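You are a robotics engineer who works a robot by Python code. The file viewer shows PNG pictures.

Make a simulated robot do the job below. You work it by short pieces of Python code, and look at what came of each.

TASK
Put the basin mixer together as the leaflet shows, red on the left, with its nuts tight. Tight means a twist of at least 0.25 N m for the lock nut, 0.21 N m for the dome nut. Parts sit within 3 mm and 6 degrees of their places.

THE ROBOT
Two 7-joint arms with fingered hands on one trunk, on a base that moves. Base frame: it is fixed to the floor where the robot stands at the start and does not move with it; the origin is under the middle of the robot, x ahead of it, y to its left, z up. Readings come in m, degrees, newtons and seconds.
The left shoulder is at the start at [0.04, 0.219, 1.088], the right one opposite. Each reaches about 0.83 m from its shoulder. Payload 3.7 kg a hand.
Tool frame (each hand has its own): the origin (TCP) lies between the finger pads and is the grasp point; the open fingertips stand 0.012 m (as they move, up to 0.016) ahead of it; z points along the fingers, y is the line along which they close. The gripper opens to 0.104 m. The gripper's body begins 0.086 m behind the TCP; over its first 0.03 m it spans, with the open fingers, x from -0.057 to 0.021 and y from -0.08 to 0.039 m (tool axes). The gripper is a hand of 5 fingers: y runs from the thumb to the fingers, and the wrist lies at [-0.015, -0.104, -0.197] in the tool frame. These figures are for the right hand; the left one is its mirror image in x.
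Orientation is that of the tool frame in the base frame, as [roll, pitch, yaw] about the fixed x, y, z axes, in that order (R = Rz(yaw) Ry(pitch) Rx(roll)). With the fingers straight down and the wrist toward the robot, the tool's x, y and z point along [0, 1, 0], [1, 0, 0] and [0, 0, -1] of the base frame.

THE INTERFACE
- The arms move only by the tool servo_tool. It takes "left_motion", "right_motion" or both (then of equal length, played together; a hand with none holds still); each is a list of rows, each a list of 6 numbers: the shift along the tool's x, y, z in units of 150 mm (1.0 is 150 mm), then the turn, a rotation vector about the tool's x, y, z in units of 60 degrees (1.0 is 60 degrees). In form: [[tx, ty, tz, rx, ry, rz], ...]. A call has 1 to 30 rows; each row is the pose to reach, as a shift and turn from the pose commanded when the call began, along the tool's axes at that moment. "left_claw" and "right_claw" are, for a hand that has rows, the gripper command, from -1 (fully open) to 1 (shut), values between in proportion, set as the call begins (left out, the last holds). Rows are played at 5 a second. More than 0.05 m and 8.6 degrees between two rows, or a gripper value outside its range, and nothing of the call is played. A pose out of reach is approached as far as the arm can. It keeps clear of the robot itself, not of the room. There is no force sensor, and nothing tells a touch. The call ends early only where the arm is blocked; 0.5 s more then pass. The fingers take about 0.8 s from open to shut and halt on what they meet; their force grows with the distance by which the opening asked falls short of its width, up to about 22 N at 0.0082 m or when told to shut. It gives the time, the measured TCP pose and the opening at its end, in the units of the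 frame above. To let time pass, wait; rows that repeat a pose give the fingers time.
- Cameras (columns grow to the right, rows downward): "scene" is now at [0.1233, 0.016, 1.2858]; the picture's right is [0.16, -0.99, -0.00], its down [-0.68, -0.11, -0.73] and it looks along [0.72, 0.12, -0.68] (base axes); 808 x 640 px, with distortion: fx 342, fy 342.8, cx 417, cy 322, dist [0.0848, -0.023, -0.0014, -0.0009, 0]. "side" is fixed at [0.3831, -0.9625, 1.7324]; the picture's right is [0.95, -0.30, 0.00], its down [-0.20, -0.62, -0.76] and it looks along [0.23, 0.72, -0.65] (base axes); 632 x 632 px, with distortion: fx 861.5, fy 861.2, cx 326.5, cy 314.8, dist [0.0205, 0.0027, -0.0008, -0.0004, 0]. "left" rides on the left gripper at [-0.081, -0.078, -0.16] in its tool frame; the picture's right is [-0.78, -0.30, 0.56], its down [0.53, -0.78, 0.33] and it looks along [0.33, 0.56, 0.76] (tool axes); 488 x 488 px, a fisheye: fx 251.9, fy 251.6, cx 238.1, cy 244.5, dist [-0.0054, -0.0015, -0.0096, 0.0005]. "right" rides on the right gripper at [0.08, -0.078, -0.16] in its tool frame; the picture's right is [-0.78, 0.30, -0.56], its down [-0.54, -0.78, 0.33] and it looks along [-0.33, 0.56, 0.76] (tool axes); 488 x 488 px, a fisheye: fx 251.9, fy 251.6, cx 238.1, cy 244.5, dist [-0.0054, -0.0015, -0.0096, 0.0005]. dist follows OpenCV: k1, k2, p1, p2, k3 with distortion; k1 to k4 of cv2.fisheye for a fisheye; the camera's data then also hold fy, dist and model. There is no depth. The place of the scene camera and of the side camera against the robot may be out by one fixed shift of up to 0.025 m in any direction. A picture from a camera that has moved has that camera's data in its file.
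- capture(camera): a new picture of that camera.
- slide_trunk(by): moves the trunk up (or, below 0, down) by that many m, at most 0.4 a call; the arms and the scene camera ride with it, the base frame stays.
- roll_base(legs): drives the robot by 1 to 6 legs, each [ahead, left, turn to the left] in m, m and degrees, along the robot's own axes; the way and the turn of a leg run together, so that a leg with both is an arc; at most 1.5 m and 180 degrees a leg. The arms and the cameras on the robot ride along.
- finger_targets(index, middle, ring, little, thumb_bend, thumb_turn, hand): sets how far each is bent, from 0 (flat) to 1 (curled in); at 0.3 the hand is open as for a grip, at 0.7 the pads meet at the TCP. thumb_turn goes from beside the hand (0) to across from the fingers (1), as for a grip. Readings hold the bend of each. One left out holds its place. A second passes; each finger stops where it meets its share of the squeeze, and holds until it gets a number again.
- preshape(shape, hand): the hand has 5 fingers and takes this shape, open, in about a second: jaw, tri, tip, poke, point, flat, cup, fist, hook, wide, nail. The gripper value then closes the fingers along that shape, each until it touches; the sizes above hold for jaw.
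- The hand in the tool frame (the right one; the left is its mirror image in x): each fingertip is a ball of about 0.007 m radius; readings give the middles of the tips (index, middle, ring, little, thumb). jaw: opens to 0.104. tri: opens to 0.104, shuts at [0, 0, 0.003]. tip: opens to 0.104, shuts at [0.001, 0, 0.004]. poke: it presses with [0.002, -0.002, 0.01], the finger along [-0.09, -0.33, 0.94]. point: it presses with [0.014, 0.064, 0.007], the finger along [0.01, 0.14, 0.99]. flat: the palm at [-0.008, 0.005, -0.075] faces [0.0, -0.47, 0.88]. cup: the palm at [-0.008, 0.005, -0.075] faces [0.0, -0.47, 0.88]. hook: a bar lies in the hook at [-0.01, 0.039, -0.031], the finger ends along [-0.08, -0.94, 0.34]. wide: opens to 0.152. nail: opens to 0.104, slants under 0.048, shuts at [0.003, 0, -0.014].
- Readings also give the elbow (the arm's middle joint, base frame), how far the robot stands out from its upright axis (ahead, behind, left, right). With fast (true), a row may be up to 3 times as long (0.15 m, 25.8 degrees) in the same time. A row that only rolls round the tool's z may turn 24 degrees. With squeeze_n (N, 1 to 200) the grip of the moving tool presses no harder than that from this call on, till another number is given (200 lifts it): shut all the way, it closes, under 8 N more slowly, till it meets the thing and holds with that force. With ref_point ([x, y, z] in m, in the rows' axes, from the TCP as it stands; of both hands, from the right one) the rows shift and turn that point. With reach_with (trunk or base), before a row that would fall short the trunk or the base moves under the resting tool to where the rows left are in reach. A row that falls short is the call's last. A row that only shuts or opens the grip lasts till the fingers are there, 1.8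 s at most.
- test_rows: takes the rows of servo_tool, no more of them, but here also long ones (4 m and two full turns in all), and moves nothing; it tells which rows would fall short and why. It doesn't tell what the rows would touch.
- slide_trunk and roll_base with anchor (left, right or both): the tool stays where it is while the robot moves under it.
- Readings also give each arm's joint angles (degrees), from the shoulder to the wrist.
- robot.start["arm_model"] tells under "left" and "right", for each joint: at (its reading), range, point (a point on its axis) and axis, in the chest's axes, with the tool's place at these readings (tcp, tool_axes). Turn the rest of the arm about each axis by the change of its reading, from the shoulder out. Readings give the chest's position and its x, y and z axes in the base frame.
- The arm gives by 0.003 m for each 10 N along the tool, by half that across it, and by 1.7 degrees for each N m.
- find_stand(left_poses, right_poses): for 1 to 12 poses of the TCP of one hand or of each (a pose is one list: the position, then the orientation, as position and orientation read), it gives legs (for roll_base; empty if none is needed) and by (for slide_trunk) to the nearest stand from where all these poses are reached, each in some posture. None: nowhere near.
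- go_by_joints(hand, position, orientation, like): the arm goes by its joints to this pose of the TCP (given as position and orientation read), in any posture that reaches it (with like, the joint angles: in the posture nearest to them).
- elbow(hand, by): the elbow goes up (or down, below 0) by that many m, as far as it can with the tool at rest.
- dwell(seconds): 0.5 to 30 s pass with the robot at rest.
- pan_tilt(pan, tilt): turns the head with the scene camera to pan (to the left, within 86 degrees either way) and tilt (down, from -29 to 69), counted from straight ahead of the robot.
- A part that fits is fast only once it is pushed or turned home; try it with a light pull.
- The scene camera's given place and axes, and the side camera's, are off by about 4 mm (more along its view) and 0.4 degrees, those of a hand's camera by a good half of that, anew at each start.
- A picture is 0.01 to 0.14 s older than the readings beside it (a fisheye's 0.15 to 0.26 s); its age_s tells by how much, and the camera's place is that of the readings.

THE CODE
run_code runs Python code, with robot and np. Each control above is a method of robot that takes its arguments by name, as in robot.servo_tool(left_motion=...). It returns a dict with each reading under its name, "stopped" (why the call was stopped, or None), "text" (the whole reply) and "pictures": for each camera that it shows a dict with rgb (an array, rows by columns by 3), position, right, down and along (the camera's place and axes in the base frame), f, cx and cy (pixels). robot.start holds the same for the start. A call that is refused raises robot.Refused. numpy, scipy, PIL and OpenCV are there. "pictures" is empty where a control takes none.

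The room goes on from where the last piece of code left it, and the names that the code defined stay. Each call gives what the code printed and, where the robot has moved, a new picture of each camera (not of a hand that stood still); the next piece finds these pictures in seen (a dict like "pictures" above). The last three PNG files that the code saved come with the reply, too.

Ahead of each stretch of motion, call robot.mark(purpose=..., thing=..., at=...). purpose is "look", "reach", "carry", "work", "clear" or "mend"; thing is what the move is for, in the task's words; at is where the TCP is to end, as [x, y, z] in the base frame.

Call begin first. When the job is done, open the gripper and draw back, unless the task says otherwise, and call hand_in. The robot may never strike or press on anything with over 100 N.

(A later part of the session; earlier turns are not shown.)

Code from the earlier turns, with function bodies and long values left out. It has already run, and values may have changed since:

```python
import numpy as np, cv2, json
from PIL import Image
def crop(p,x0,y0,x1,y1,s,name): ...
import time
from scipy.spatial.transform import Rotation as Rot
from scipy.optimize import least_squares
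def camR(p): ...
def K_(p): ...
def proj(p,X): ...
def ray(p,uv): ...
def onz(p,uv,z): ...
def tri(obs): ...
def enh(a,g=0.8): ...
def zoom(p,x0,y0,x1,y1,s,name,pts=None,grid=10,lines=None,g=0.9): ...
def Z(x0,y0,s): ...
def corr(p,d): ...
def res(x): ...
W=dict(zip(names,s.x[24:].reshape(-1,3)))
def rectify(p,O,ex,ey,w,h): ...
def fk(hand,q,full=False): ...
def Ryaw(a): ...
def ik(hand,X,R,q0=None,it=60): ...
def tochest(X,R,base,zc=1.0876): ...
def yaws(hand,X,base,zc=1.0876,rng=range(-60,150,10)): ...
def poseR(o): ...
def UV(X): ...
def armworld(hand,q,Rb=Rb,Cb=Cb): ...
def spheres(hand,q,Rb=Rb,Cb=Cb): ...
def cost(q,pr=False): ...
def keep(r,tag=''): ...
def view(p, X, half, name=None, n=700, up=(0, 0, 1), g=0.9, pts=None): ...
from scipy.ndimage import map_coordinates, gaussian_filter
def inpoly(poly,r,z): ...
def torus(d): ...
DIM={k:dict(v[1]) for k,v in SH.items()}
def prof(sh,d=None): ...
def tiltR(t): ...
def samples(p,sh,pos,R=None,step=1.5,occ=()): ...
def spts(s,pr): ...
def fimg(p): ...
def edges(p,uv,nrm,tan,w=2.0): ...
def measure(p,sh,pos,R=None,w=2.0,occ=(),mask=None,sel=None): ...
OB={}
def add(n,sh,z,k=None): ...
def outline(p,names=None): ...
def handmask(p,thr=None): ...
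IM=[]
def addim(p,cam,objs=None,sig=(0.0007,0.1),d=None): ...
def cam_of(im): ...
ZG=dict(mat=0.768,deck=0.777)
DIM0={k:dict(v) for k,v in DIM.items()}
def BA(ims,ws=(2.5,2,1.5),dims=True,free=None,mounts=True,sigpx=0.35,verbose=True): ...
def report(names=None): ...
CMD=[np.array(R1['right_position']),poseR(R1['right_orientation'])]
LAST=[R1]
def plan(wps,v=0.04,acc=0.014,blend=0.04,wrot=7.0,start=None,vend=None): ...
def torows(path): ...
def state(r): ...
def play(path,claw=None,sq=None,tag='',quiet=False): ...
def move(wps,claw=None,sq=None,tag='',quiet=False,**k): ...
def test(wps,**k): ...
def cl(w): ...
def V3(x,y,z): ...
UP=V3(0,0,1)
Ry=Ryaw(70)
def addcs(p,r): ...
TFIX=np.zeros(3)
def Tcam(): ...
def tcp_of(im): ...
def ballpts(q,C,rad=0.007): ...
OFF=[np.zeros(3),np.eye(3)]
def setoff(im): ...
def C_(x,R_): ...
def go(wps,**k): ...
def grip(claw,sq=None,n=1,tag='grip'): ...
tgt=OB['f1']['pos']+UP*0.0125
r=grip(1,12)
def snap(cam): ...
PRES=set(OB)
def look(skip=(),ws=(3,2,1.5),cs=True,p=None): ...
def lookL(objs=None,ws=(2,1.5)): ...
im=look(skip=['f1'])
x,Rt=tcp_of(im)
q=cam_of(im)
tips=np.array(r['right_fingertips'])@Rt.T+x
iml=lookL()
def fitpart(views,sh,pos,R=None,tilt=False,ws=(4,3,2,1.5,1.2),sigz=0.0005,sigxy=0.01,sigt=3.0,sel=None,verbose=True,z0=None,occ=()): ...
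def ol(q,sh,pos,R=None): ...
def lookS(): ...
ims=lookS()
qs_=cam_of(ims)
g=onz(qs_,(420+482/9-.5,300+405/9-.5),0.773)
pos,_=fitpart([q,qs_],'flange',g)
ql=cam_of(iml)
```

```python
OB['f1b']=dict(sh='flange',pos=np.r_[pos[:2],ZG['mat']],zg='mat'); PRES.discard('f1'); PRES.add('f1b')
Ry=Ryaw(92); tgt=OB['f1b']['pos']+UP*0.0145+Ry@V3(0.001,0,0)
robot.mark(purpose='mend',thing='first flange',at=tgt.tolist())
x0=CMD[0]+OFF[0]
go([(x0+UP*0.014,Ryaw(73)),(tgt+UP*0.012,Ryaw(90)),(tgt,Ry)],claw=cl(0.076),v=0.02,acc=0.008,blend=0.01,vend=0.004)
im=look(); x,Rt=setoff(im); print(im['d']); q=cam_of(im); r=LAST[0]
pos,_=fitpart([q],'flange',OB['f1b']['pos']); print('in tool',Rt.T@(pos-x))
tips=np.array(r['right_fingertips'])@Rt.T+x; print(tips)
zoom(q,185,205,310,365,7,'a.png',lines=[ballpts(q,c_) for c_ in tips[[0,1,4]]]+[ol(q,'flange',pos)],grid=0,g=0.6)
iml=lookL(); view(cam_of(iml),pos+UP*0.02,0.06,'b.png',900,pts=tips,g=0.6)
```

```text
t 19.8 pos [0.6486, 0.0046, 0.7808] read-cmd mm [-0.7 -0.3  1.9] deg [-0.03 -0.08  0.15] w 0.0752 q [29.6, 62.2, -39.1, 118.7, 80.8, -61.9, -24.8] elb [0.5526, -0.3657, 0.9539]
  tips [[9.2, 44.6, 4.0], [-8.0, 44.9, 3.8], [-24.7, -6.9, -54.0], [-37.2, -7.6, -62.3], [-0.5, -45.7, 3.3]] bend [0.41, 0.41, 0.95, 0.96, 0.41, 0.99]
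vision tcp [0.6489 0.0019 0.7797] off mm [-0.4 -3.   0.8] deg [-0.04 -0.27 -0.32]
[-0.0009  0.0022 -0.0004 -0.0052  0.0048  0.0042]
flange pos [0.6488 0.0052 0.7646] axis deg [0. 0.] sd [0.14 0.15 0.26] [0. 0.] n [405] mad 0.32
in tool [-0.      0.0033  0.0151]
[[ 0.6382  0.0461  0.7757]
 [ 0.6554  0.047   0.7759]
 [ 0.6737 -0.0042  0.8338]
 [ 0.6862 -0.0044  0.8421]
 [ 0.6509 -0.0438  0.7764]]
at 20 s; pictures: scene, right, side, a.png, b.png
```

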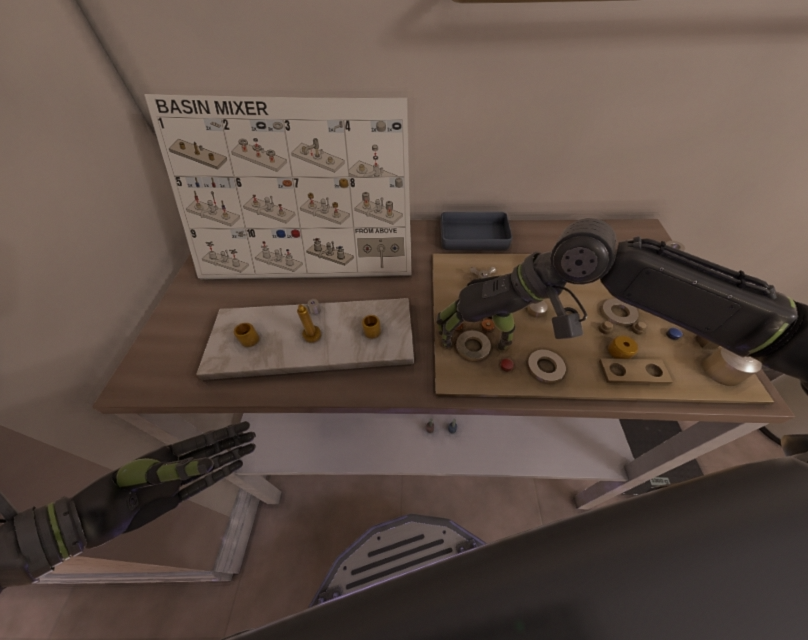

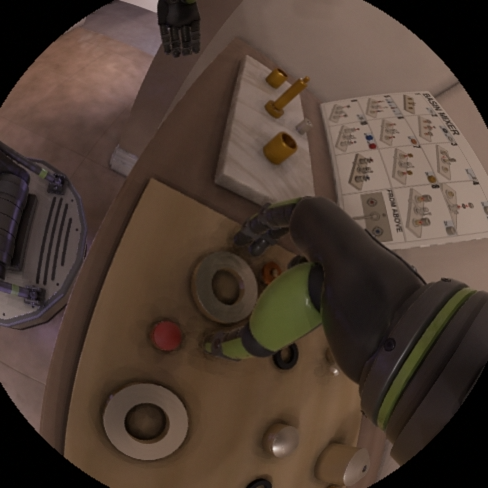

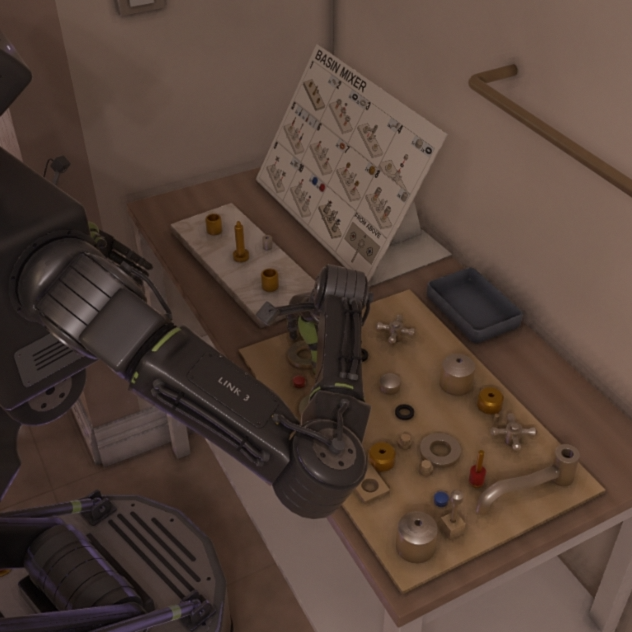

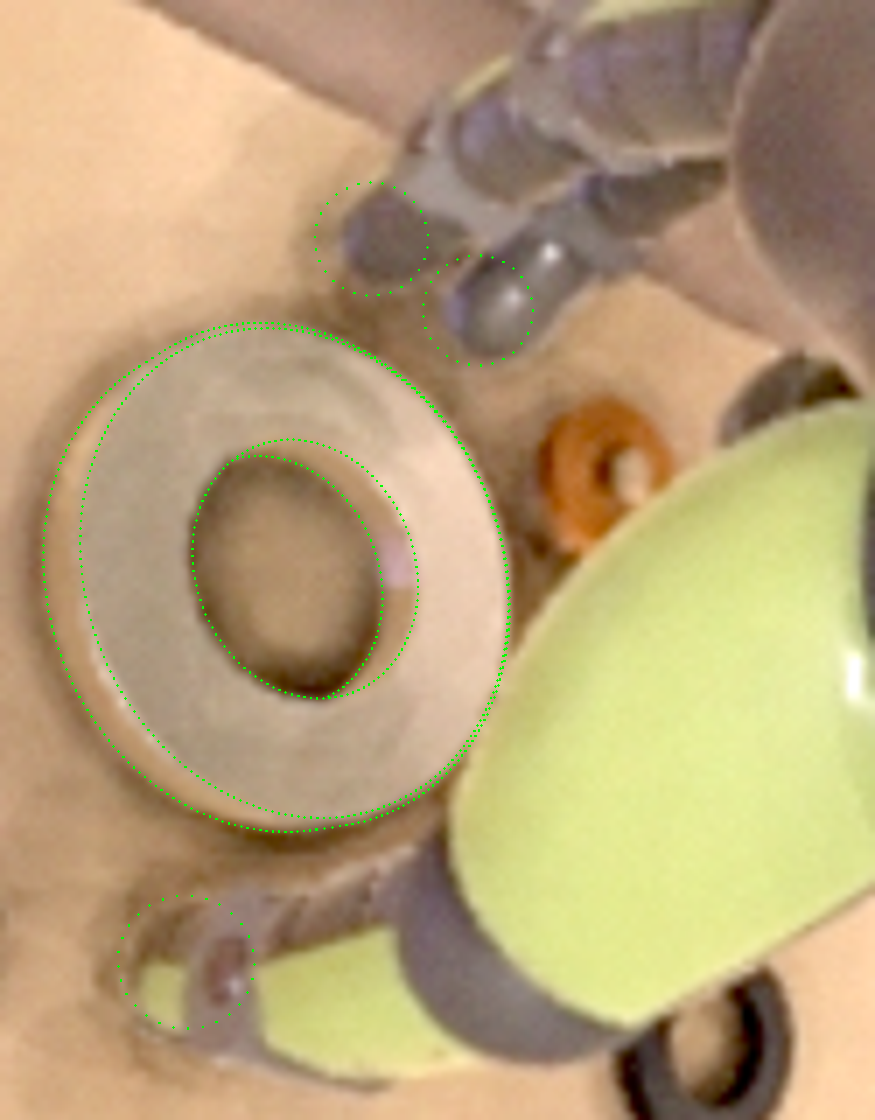

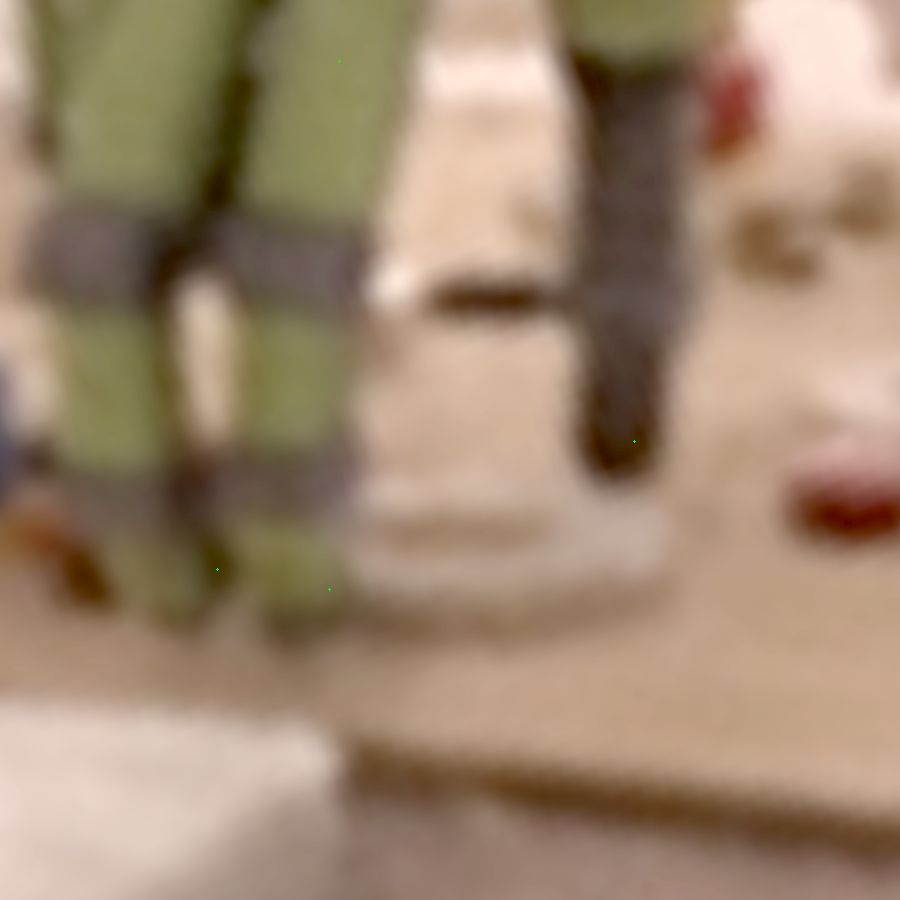

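```python
TFIX[:]=[0.0023,0,0]
x,Rt=setoff(im); tgt=np.r_[pos[:2],x[2]-0.0022]+Ry@V3(0,0.0005,0)
robot.mark(purpose='mend',thing='first flange',at=tgt.tolist())
go([(tgt,Ry)],v=0.004,acc=0.004)
r=grip(cl(0.056),12)
im=look(skip=['f1b']); x,Rt=setoff(im); print(im['d']); q=cam_of(im)
pos2,_=fitpart([q],'flange',pos); print('in tool',Rt.T@(pos2-x))
tips=np.array(r['right_fingertips'])@Rt.T+x; print(tips)
zoom(q,185,205,310,365,7,'a.png',lines=[ballpts(q,c_) for c_ in tips[[0,1,4]]]+[ol(q,'flange',pos2)],grid=0,g=0.6)
iml=lookL(); view(cam_of(iml),pos+UP*0.02,0.06,'b.png',900,pts=tips,g=0.6)
```

```text
vision tcp [0.6512 0.002  0.7797] off mm [ 1.9 -2.9  0.8] deg [-0.04 -0.27 -0.32]
t 20.5 pos [0.6452, 0.0079, 0.7799] read-cmd mm [-1.7 -0.7  3.2] deg [ 0.16 -0.36 -0.22] w 0.0742 q [29.6, 61.7, -39.3, 118.9, 80.0, -61.7, -24.2] elb [0.5532, -0.368, 0.9543]
  tips [[9.2, 44.6, 4.0], [-8.8, 43.7, 4.1], [-24.7, -6.9, -54.0], [-37.2, -7.6, -62.3], [-0.5, -45.7, 3.3]] bend [0.41, 0.42, 0.95, 0.96, 0.41, 0.99]
t 21.6 pos [0.6449, 0.0074, 0.78] read-cmd mm [-2.  -1.2  3.3] deg [-0.14 -0.28  0.08] w 0.0533 q [29.8, 61.6, -39.4, 118.9, 79.9, -62.1, -24.0] elb [0.5533, -0.3656, 0.9503]
  tips [[8.9, 32.8, 4.0], [-9.6, 32.5, 3.1], [-24.3, -6.3, -58.2], [-36.4, -8.5, -63.8], [-0.5, -34.0, 3.0]] bend [0.5, 0.5, 0.96, 0.98, 0.49, 1.0]
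vision tcp [0.6493 0.0059 0.7768] off mm [ 2.4 -2.7  0.1] deg [ 0.03 -0.39 -0.06]
[-0.0013  0.0036  0.0018  0.0004  0.0042 -0.0001]
flange pos [0.6496 0.0058 0.7643] axis deg [-0. -0.] sd [0.16 0.16 0.29] [0. 0.] n [286] mad 0.29
in tool [-0.0002 -0.0001  0.0125]
[[ 0.6392  0.0383  0.7728]
 [ 0.6577  0.0387  0.7738]
 [ 0.6738  0.0005  0.835 ]
 [ 0.6859 -0.0013  0.8407]
 [ 0.6512 -0.0281  0.7738]]
at 22 s; pictures: scene, right, side, a.png, b.png
```

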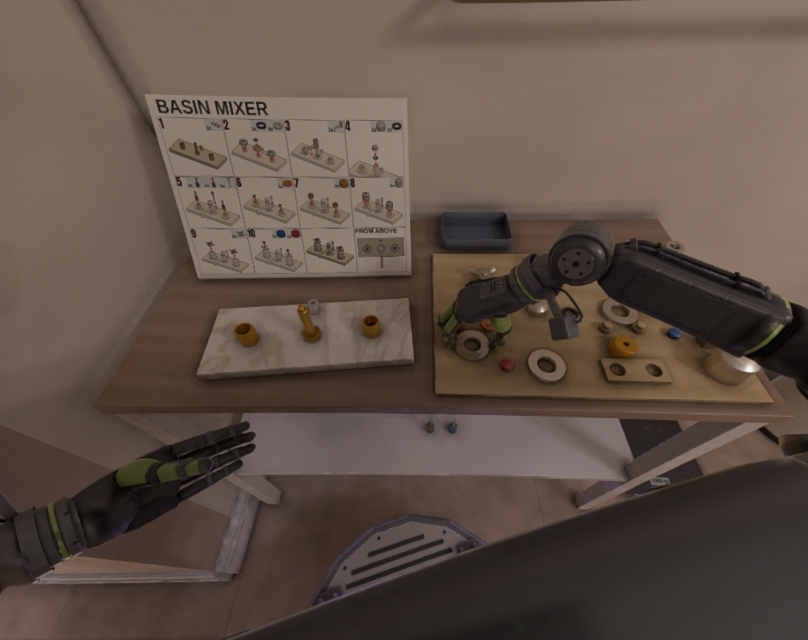

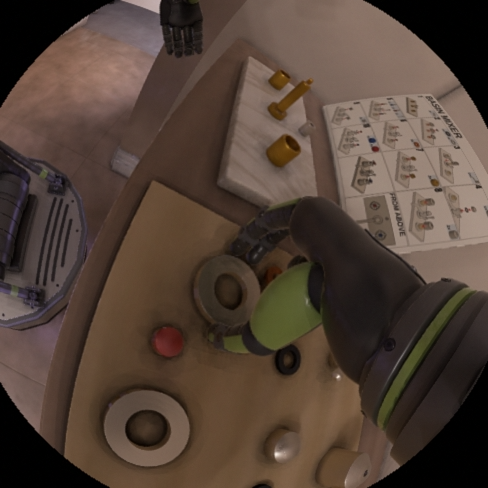

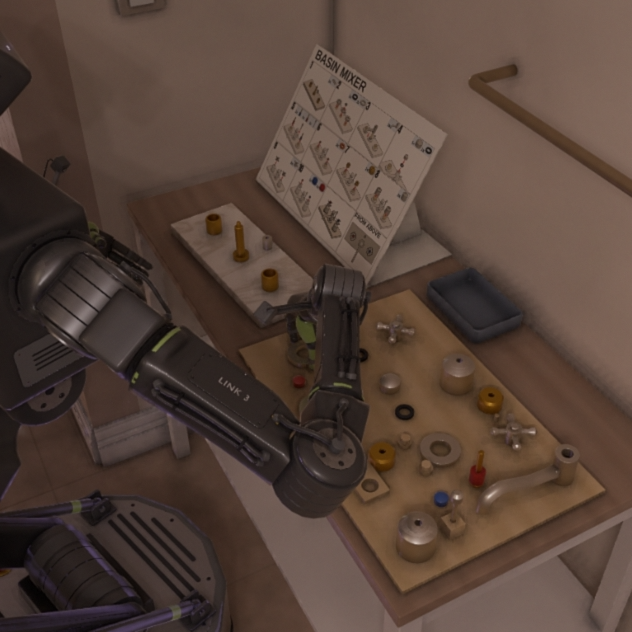

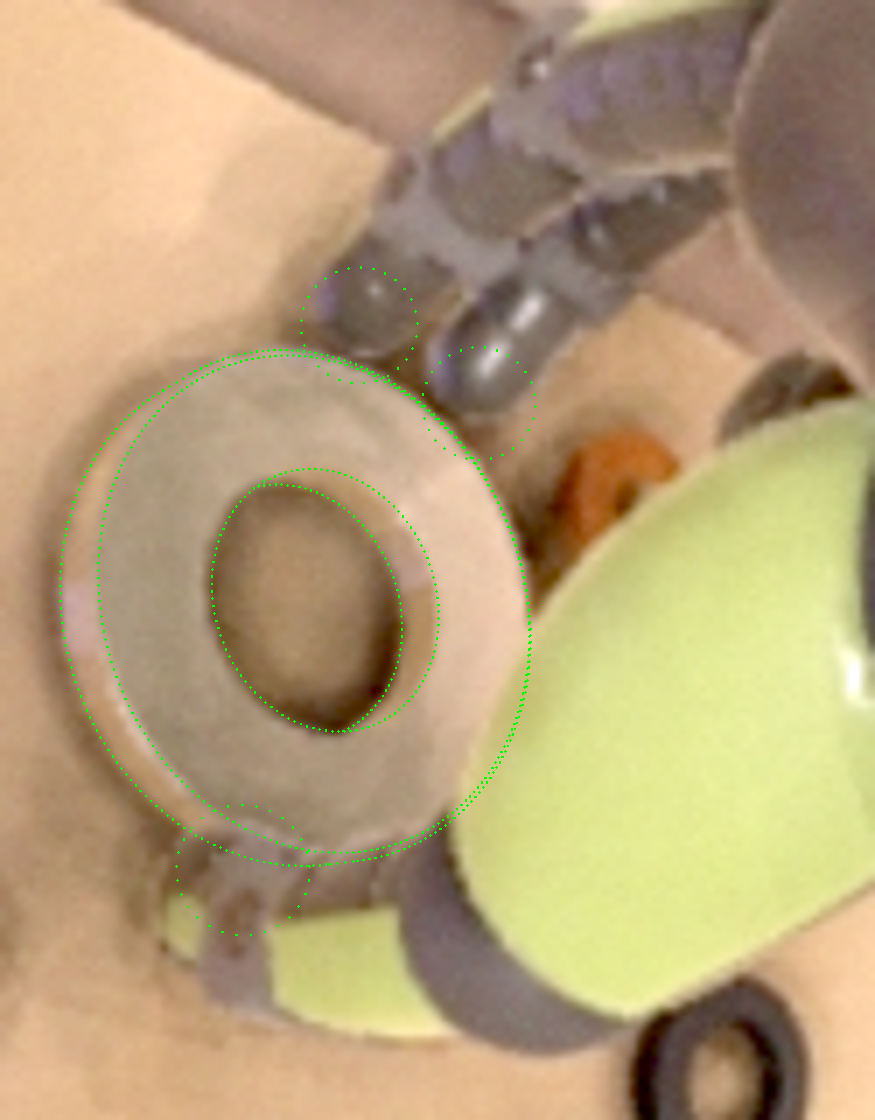

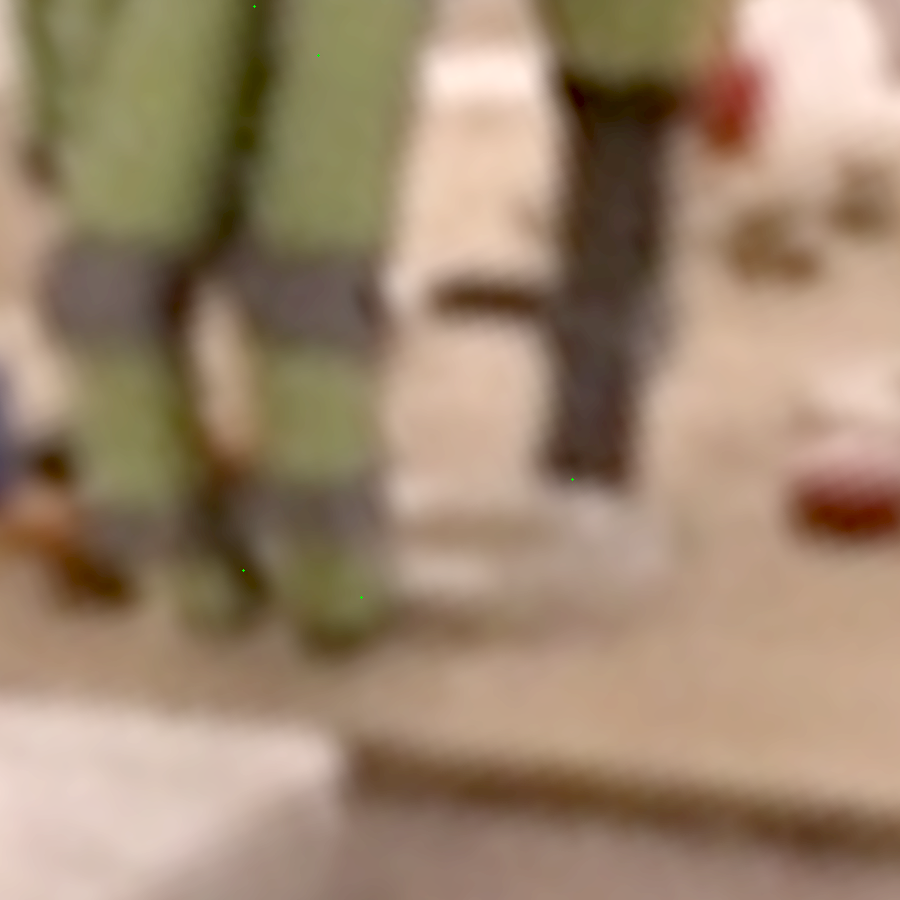

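```python
_prof,_samples,_spts=prof,samples,spts
POLY={}
def rectsegs(d):
    a,b,ps=d['a']*1e-3,d['b']*1e-3,np.radians(d['psi']*0.2); e1=np.array([np.cos(ps),np.sin(ps),0]); e2=np.array([-np.sin(ps),np.cos(ps),0]); m=0.008
    return np.array([[s*a*e1-(b-m)*e2,s*a*e1+(b-m)*e2] for s in(1,-1)]+[[s*b*e2-(a-m)*e1,s*b*e2+(a-m)*e1] for s in(1,-1)])
POLY['deck']=rectsegs; POLY['mat']=rectsegs
def prof(sh,d=None): return POLY[sh](d or DIM[sh]) if sh in POLY else _prof(sh,d)
def spts(s,pr):
    if pr.ndim==2: return _spts(s,pr)
    g=pr[s[:,0].astype(int)]; T=g[:,1]-g[:,0]; return g[:,0]+T*s[:,1:2],T/np.linalg.norm(T,axis=1)[:,None]
def samples(p,sh,pos,R=None,step=1.5,occ=()):
    occ=[o for o in occ if o[0] not in POLY]
    if sh not in POLY: return _samples(p,sh,pos,R,step,occ)
    pr=prof(sh); out=[]
    for i,g in enumerate(pr):
        m=max(2,int(np.linalg.norm(g[1]-g[0])/(0.005 if step>1 else 0.002))); out+=[(i,f,0,2) for f in (np.arange(m)+.5)/m]
    return np.array(out)
c_=(W['mFL']+W['mNR'])/2
DIM['mat']=dict(a=164.,b=251.,psi=10.9/.2); OB['mat']=dict(sh='mat',pos=np.r_[c_[:2]+[0.001,-0.001],ZG['mat']],zg='mat')
c_=(W['dFL']+W['dNR'])/2
DIM['deck']=dict(a=65.5,b=170.5,psi=16.45/.2); OB['deck']=dict(sh='deck',pos=np.r_[c_[:2]-[0.001,0],ZG['deck']],zg='deck')
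for k in('mat','deck'): DIM0[k]=dict(DIM[k]); PRES.add(k)
for i,m in enumerate(IM):
    print(i,m['cam'],m.get('rd',{}).get('tag'),'f1' in m['objs'],'f1b' in m['objs'])
    m['objs']+=['mat','deck'] if m['cam']!='left' or i==2 else ['deck']
    if m['cam'] in('left','right'): m['sig']=(0.001,0.1)
    if 'f1b' in m['objs']: m['objs'].remove('f1b')
use=[m for i,m in enumerate(IM)]
BA(use,ws=(3,2),dims=['mat','deck']); sd=BA(use,ws=(1.5,1.2)); report()
q=cam_of(im); zoom(q,40,20,400,488,2.6,'a.png',lines=outline(q,[n for n in PRES if n!='f1b']),grid=0,g=0.7)
```

```text
0 scene0 None True False
1 side None True False
2 left None True False
3 right None True False
4 scene1 None True False
5 side None True False
6 left None True False
7 right None True False
8 right f1hover True False
9 left None True False
10 right grip False False
11 left None False False
12 scene1 None True False
13 right  False True
14 left None False False
15 right grip False False
16 left None False False
w 3 n 25526 mad px 0.228
w 2 n 25150 mad px 0.211
w 1.5 n 24706 mad px 0.201
w 1.2 n 24114 mad px 0.192
scene0 [ 3.2 15.  -7.5] [-0.23  0.35  0.22]
scene1 [ 2.9 15.3 -4.8] [-0.18  0.33  0.21]
side [-5.4 15.7 -4.2] [ 0.11 -0.07 -0.2 ]
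left [ 1.1  1.6 -1.1] [-0.38 -0.   -0.1 ]
right [ 0.2  2.4 -0.3] [ 0.07  0.08 -0.09]
 im 0 scene0 [ 0.  0. -0.] [-0.03  0.04  0.02]
 im 1 side [ 0. -0.  0.] [0. 0. 0.]
 im 2 left [ 0.5 -0.1  0.6] [-0.01  0.04 -0.13]
 im 3 right [ 0.3 -1.3 -0.4] [-0.02 -0.12 -0.07]
 im 4 scene1 [ 0.  -0.1  0. ] [-0.03  0.02  0.02]
 im 5 side [-0.  0. -0.] [-0. -0. -0.]
 im 6 left [0.6 0.8 0.2] [ 0.05 -0.01  0.05]
 im 7 right [-0.1  0.1 -1.5] [ 0.06 -0.12 -0.12]
 im 8 right [ 0.2  0.  -0.5] [ 0.11 -0.01 -0.12]
 im 9 left [-0.2 -0.2 -0.1] [-0.05 -0.01  0.05]
 im 10 right [-0.3  0.3  2. ] [ 0.08  0.04 -0.07]
 im 11 left [-0.2  0.  -0.5] [-0.05 -0.01 -0.01]
 im 12 scene1 [-0.1  0.4 -0.1] [0.02 0.03 0.01]
 im 13 right [ 0.3  0.3 -0.8] [-0.31  0.17  0.36]
 im 14 left [-0.1  0.1 -0.3] [-0.06 -0.01  0.02]
 im 15 right [-0.3  1.6  1.1] [ 0.1   0.08 -0.02]
 im 16 left [-0.2  0.1 -0.3] [-0.04 -0.   -0.01]
{'mat': np.float64(0.7668914024310969), 'deck': np.float64(0.7785863763520655)}
vL [0.5752 0.377  0.7786]
vR [0.6333 0.1813 0.7786]
post [0.6042 0.2792 0.7786]
guide [0.6578 0.295  0.7786]
f1 [0.6186 0.0206 0.7669]
f2 [ 0.6308 -0.1162  0.7669]
f3 [ 0.7742 -0.2461  0.7669]
oA [ 0.7292 -0.0212  0.7669]
oB [ 0.7533 -0.1604  0.7669]
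w1 [0.6808 0.038  0.7784]
w2 [ 0.6914 -0.0162  0.7784]
cB [0.7162 0.0294 0.7669]
cR [ 0.8    -0.3123  0.7669]
n1 [ 0.8822 -0.1834  0.7669]
n2 [ 0.6879 -0.2373  0.7669]
sh1 [ 0.8519 -0.1259  0.7669]
sh2 [ 0.681  -0.3831  0.7669]
capR [ 0.6186 -0.0532  0.7669]
capB [ 0.7411 -0.3269  0.7669]
dome [ 0.7505 -0.102   0.7669]
sp [ 0.9163 -0.3397  0.7669]
f1b [0.6474 0.0029 0.7669]
mat [ 0.7555 -0.1619  0.7669]
deck [0.6108 0.2804 0.7786]
valve {'r': 14.5, 'h': 30.6, 'c': 3.5, 'ri': 11.0}
post {'rc': 14.5, 'hc': 10.2, 'r': 7.5, 'h': 69.7, 'rs': 3.3, 'H': 79.5}
guide {'r': 8.9, 'h': 22.3, 'ri': 3.1}
flange {'r': 30.0, 'h': 7.6, 'ri': 15.4}
oring {'r': 15.1, 'ri': 7.1, 'h': 3.4}
washer {'r': 10.6, 'ri': 1.3, 'h': 0.8}
cart {'r': 10.4, 'h0': 7.0, 'h': 25.8, 'rs': 4.0, 'H': 65.1}
nut {'r': 18.0, 'h': 22.0, 'ri': 3.8}
shroud {'r': 25.4, 'h': 40.8, 'H': 50.5, 'ri': 4.2}
dome {'r': 15.9, 'h': 13.9, 'H': 21.3}
cap {'r': 9.8, 'h': 8.9}
hub {'r': 16.3, 'h': 52.9, 'ri': 7.9}
mat {'a': 165.4, 'b': 250.6, 'psi': 54.9}
deck {'a': 67.5, 'b': 170.0, 'psi': 82.9}
at 22 s; pictures: a.png
```

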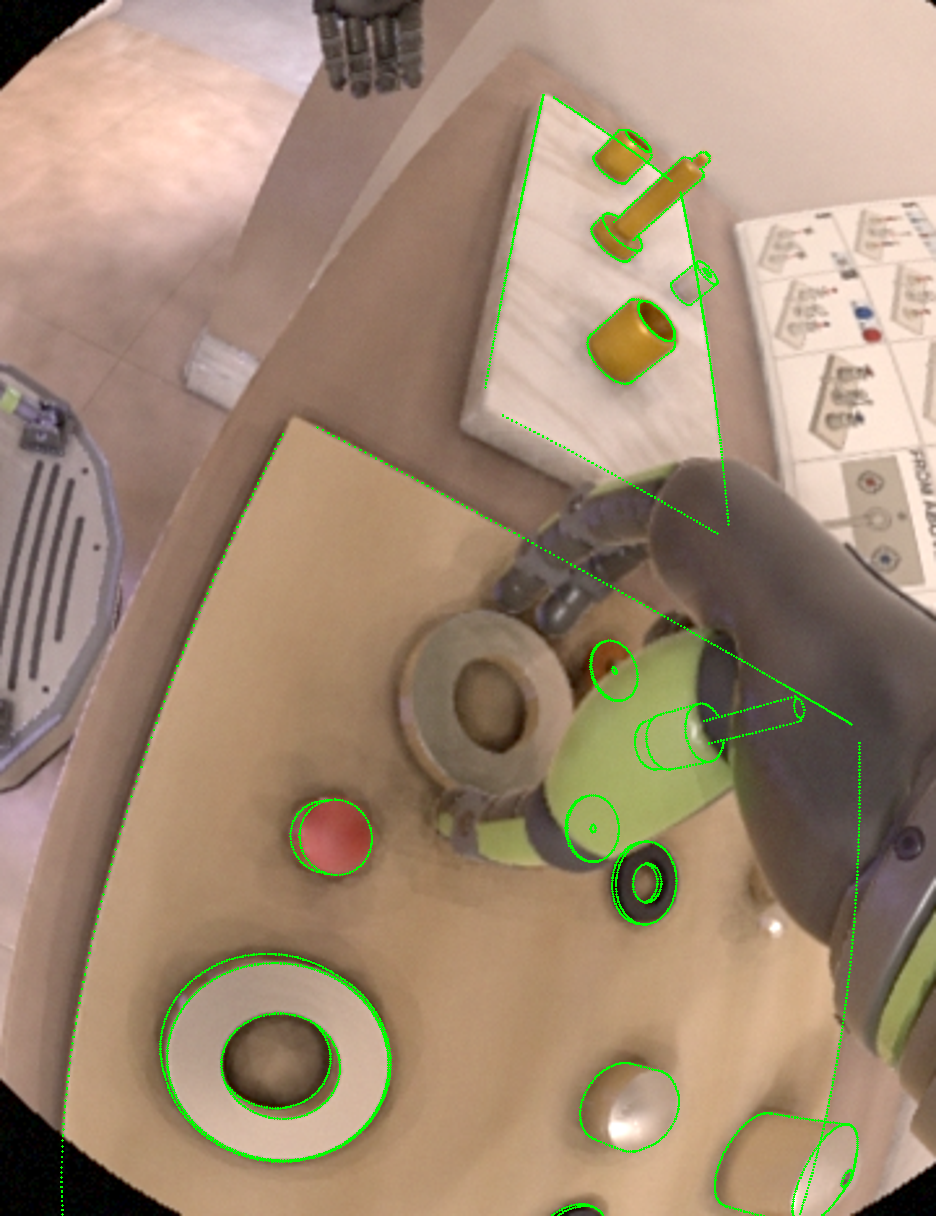

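```python
IM[12]['objs'].remove('f1'); PRES.discard('f1b')
TFIX[:]=0; print(Tcam()[0]); TFIX[0]=0.0807-Tcam()[0][0]
_snap=snap
def look(skip=(),ws=(3,2,1.5),cs=True,p=None):
    r=LAST[0]
    if p is None: time.sleep(0.35); p=snap('right')
    im=addim(p,'right',[n for n in OB if n in PRES and n not in skip],sig=(0.0011,0.12)); im['cmd']=r['cmd']; im['rd']=r
    if cs: addcs(p,r)
    BA([im],ws=ws,dims=False,free=[],mounts=False,verbose=False); return im
x,Rt=setoff(im); pos2,_=fitpart([cam_of(im)],'flange',np.r_[pos2[:2],ZG['mat']]); HOLD=[Rt.T@(pos2-x),Rt.T]; print(HOLD[0])
robot.mark(purpose='carry',thing='first flange',at=(OB['vL']['pos']+UP*0.013).tolist())
go([(x+UP*0.03,Ry)],v=0.01,acc=0.005)
im=look(); x,Rt=setoff(im); q=cam_of(im); iml=lookL(); ims=lookS()
pos,Rp=fitpart([q,cam_of(ims)],'flange',x+Rt@HOLD[0],tilt=True,sigz=0.002); print('in tool',Rt.T@(pos-x))
zoom(q,185,205,310,365,7,'a.png',lines=[ol(q,'flange',pos,Rp)],grid=0,g=0.6)
view(cam_of(iml),pos,0.06,'b.png',700,g=0.6)
```

```text
[ 0.0799 -0.0813 -0.1596]
vision tcp [0.6467 0.0072 0.7783] off mm [-0.2 -1.4  1.6] deg [-0.02 -0.26  0.05]
flange pos [0.6473 0.0062 0.766 ] axis deg [0. 0.] sd [0.17 0.17 0.3 ] [0. 0.] n [290] mad 0.33
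[-0.0006 -0.001   0.0124]
t 23.1 pos [0.6444, 0.0078, 0.8088] read-cmd mm [-2.5 -0.8  2.1] deg [-0.02 -0.26  0.35] w 0.056 q [32.7, 62.6, -37.8, 121.0, 82.4, -65.2, -21.7] elb [0.5575, -0.3664, 0.9616]
  tips [[9.0, 35.1, 4.0], [-8.8, 35.4, 3.9], [-25.2, -7.4, -56.1], [-35.9, -8.3, -61.9], [-0.5, -36.5, 3.0]] bend [0.48, 0.49, 0.95, 0.96, 0.48, 1.0]
vision tcp [0.6457 0.0062 0.8071] off mm [-1.2 -2.4  0.4] deg [-0.1  -0.23  0.38]
flange pos [0.6461 0.0051 0.7951] axis deg [ 3.5 -2.3] sd [0.27 0.23 0.44] [0.7 0.7] n [154, 124] mad 0.47
in tool [-0.0003 -0.0011  0.012 ]
at 23 s; pictures: scene, right, side, a.png, b.png
```

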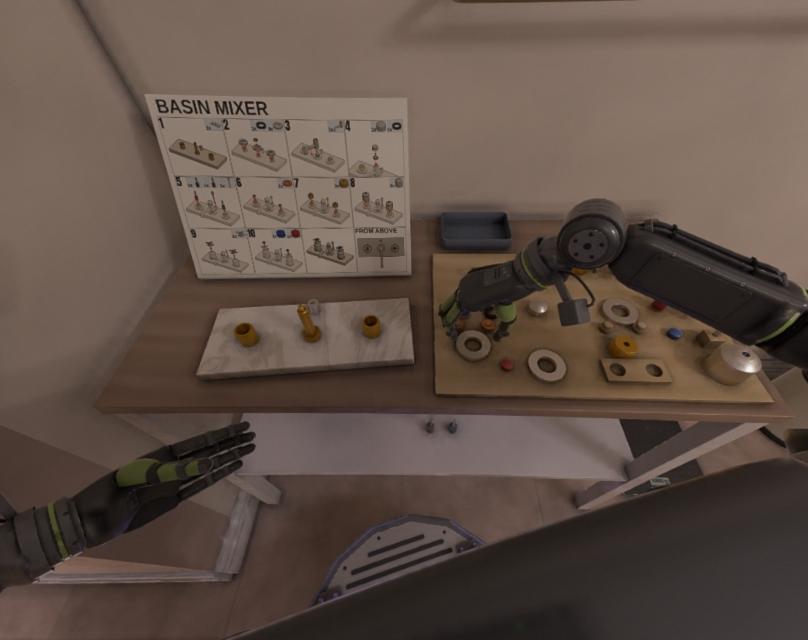

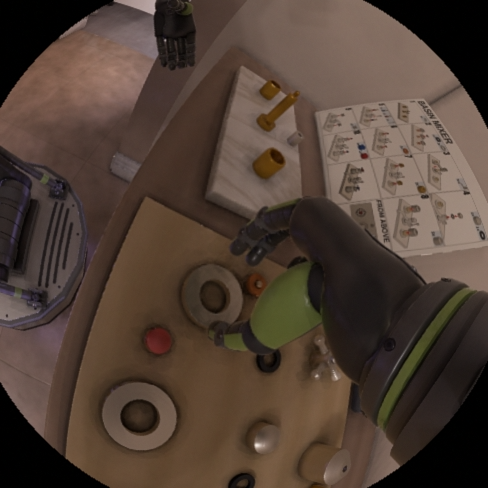

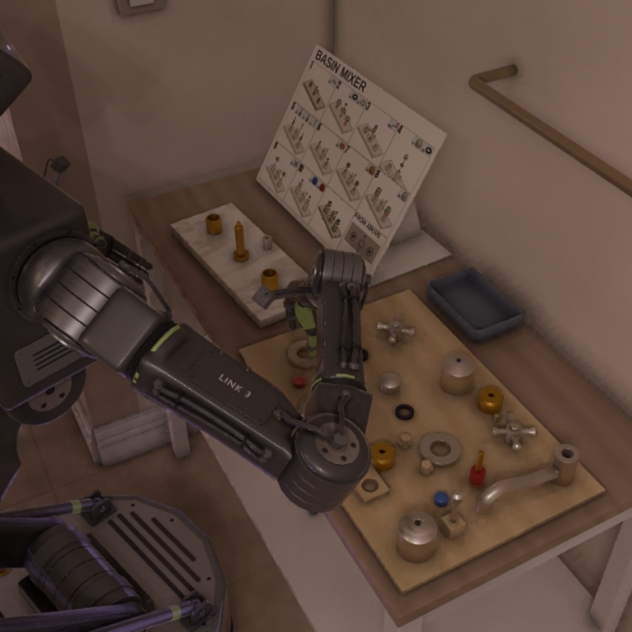

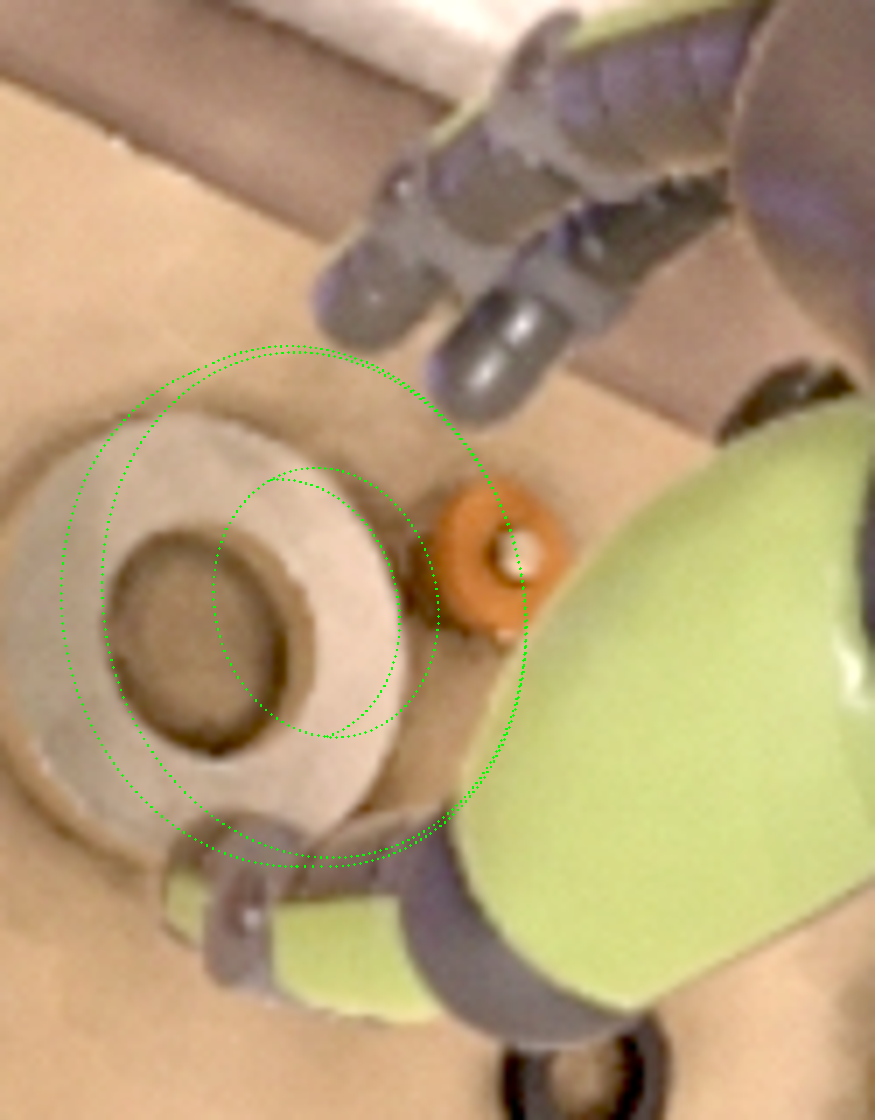

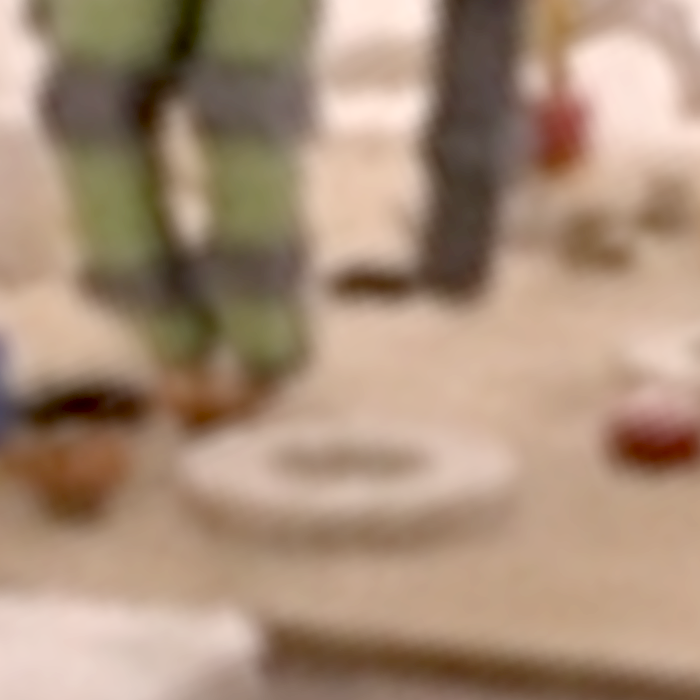

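```python
pos,_=fitpart([q,cam_of(ims)],'flange',np.r_[pos2[:2],ZG['mat']]); FP=pos.copy(); FP[2]=ZG['mat']
def tipshift(p0,p1,boxes=dict(index=(232,232,250,252),middle=(248,246,268,262),thumb=(212,328,240,346))):
    out={}
    for k,(x0,y0,x1,y1) in boxes.items():
        a=cv2.GaussianBlur(p0['rgb'].astype(np.float32),(0,0),0.7); b=cv2.GaussianBlur(p1['rgb'].astype(np.float32),(0,0),0.7)
        def f(d):
            yy,xx=np.mgrid[y0:y1,x0:x1]; B=np.stack([map_coordinates(b[...,c],[yy+d[1],xx+d[0]],order=1) for c in range(3)],-1)
            return (a[y0:y1,x0:x1]-B*d[2]).ravel()
        out[k]=least_squares(f,[0.01,0.01,1],loss='soft_l1',f_scale=3).x[:2].round(2)
    return out
robot.mark(purpose='mend',thing='first flange',at=(FP+UP*0.011).tolist())
go([(FP+UP*0.013+Ry@V3(0,0.0005,0),Ry)],claw=cl(0.066),v=0.008,acc=0.004,vend=0.003)
A_=look(); x,Rt=setoff(A_); print('height',x[2]-ZG['mat'])
pos,_=fitpart([cam_of(A_)],'flange',FP); print('in tool',Rt.T@(pos-x))
move([(CMD[0]-UP*0.002,CMD[1])],v=0.002,acc=0.002)
B_=look(); x,Rt=tcp_of(B_); print('height',x[2]-ZG['mat'],tipshift(A_['p'],B_['p']))
pos,_=fitpart([cam_of(B_)],'flange',FP); print('in tool',Rt.T@(pos-x))
def side(ims_,name):
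    W_=sum(i.size[0] for i in ims_); H=max(i.size[1] for i in ims_); o=Image.new('RGB',(W_,H)); x=0
    for i in ims_: o.paste(i,(x,0)); x+=i.size[0]
    o.save(name)
side([zoom(m['p'],190,205,300,365,6,None,grid=0,g=0.6) for m in(A_,B_)],'a.png')
```

```text
flange pos [0.6468 0.0056 0.7669] axis deg [-0. -0.] sd [0.13 0.12 0.23] [0. 0.] n [338, 162] mad 0.24
t 24.8 pos [0.6479, 0.0076, 0.7801] read-cmd mm [-0.1 -0.8  0.6] deg [-0.1  -0.23  0.18] w 0.0662 q [29.7, 61.8, -39.2, 119.1, 79.7, -62.0, -23.4] elb [0.5524, -0.3667, 0.9524]
  tips [[9.0, 39.7, 5.1], [-9.4, 39.0, 3.8], [-24.6, -7.3, -56.7], [-35.9, -8.3, -61.9], [-0.2, -41.1, 3.3]] bend [0.45, 0.45, 0.95, 0.96, 0.45, 0.99]
vision tcp [0.6476 0.0063 0.7802] off mm [-0.3 -2.1  0.7] deg [-0.16 -0.19  0.26]
height 0.013319724771025387
flange pos [0.6475 0.0063 0.766 ] axis deg [0. 0.] sd [0.14 0.15 0.26] [0. 0.] n [384] mad 0.31
in tool [0.0001 0.     0.0142]
t 25.4 pos [0.6469, 0.0076, 0.7795] read-cmd mm [-1.1 -0.8  2. ] deg [ 0.   -0.33  0.18] w 0.0661 q [29.5, 61.7, -39.2, 119.1, 79.6, -61.8, -23.5] elb [0.5529, -0.368, 0.9528]
  tips [[9.0, 39.7, 5.1], [-9.4, 39.0, 3.8], [-24.6, -7.3, -56.7], [-35.9, -8.3, -61.9], [-0.2, -41.1, 3.3]] bend [0.45, 0.45, 0.95, 0.96, 0.45, 0.99]
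height 0.01250660091477862 {'index': array([0.01, 0.02]), 'middle': array([0.01, 0.01]), 'thumb': array([0., 0.])}
flange pos [0.6475 0.0063 0.766 ] axis deg [0. 0.] sd [0.14 0.14 0.26] [0. 0.] n [372] mad 0.31
in tool [ 0.0001 -0.0002  0.0134]
at 25 s; pictures: scene, right, side, a.png
```

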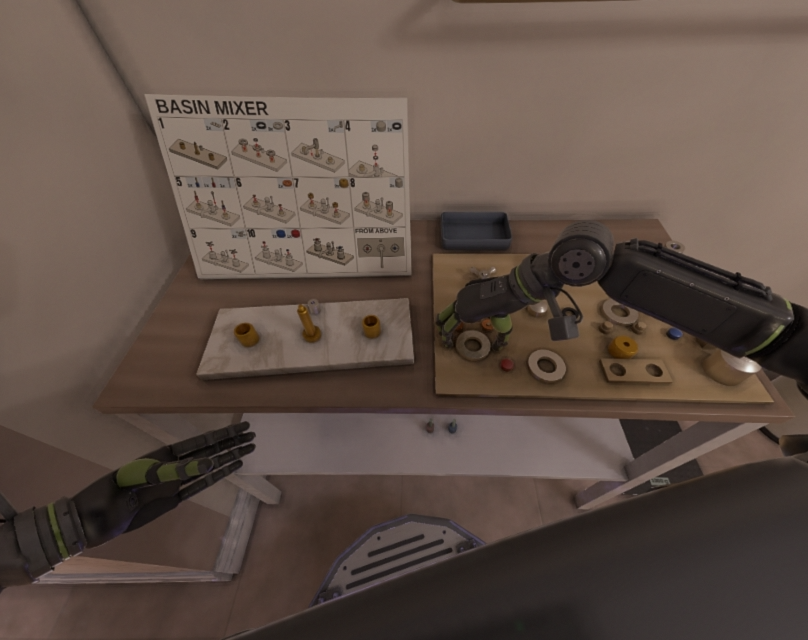

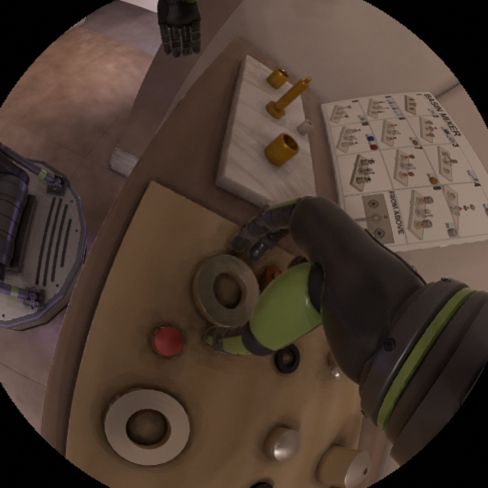

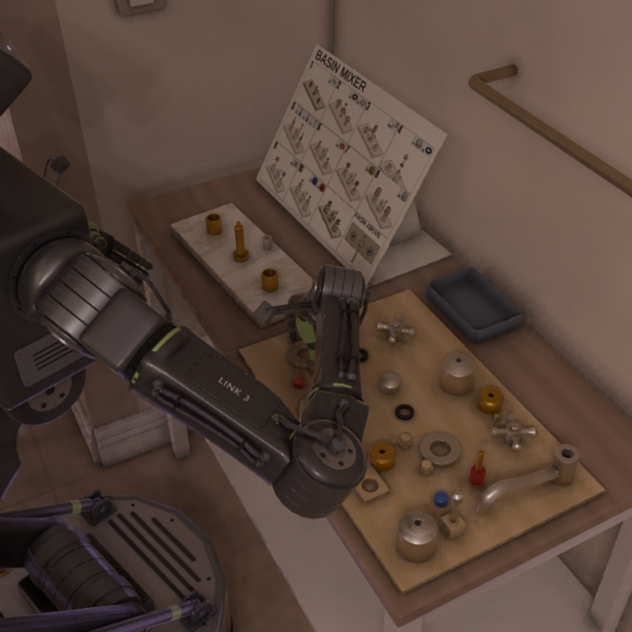

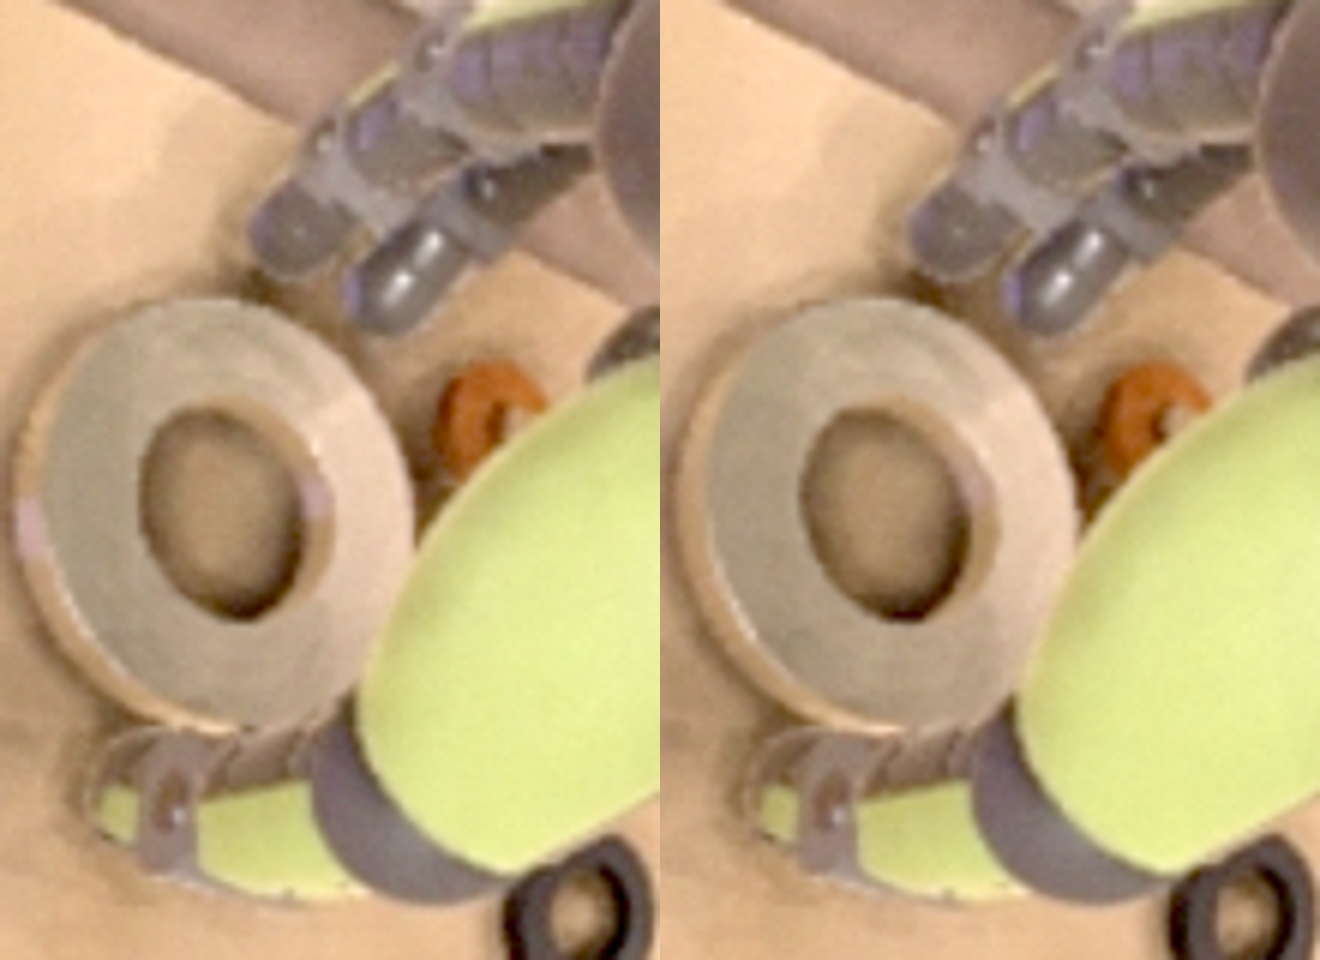

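```python
move([(CMD[0]-UP*0.002,CMD[1])],v=0.002,acc=0.002)
C2=look(); x,Rt=tcp_of(C2); print('height',x[2]-ZG['mat'],x,Rot.from_matrix(Rt@CMD[1].T).as_rotvec(degrees=True),tipshift(A_['p'],C2['p']))
pos,_=fitpart([cam_of(C2)],'flange',FP); print('in tool',Rt.T@(pos-x))
iml=lookL(); tips=np.array(LAST[0]['right_fingertips'])@Rt.T+x; view(cam_of(iml),pos+UP*0.01,0.05,'b.png',700,pts=np.vstack([tips,tips*[1,1,0]+UP*ZG['mat']]),g=0.6)
```

```text
t 26.1 pos [0.6468, 0.0079, 0.7792] read-cmd mm [-1.2 -0.5  3.7] deg [ 0.   -0.33  0.08] w 0.066 q [29.4, 61.7, -39.2, 119.0, 79.5, -61.6, -23.5] elb [0.5533, -0.3629, 0.9519]
  tips [[8.5, 39.6, 3.7], [-9.4, 39.0, 3.8], [-24.6, -7.3, -56.7], [-35.9, -8.3, -61.9], [-0.2, -41.1, 3.3]] bend [0.45, 0.45, 0.95, 0.96, 0.44, 0.99]
height 0.0112620809330507 [0.6475 0.007  0.7782] [ 0.0022 -0.3403  0.2329] {'index': array([0.02, 0.  ]), 'middle': array([0.02, 0.08]), 'thumb': array([0.01, 0.01])}
flange pos [0.6475 0.0063 0.7659] axis deg [0. 0.] sd [0.14 0.14 0.26] [0. 0.] n [376] mad 0.34
in tool [ 0.0001 -0.0007  0.0123]
at 26 s; pictures: scene, side, b.png
```

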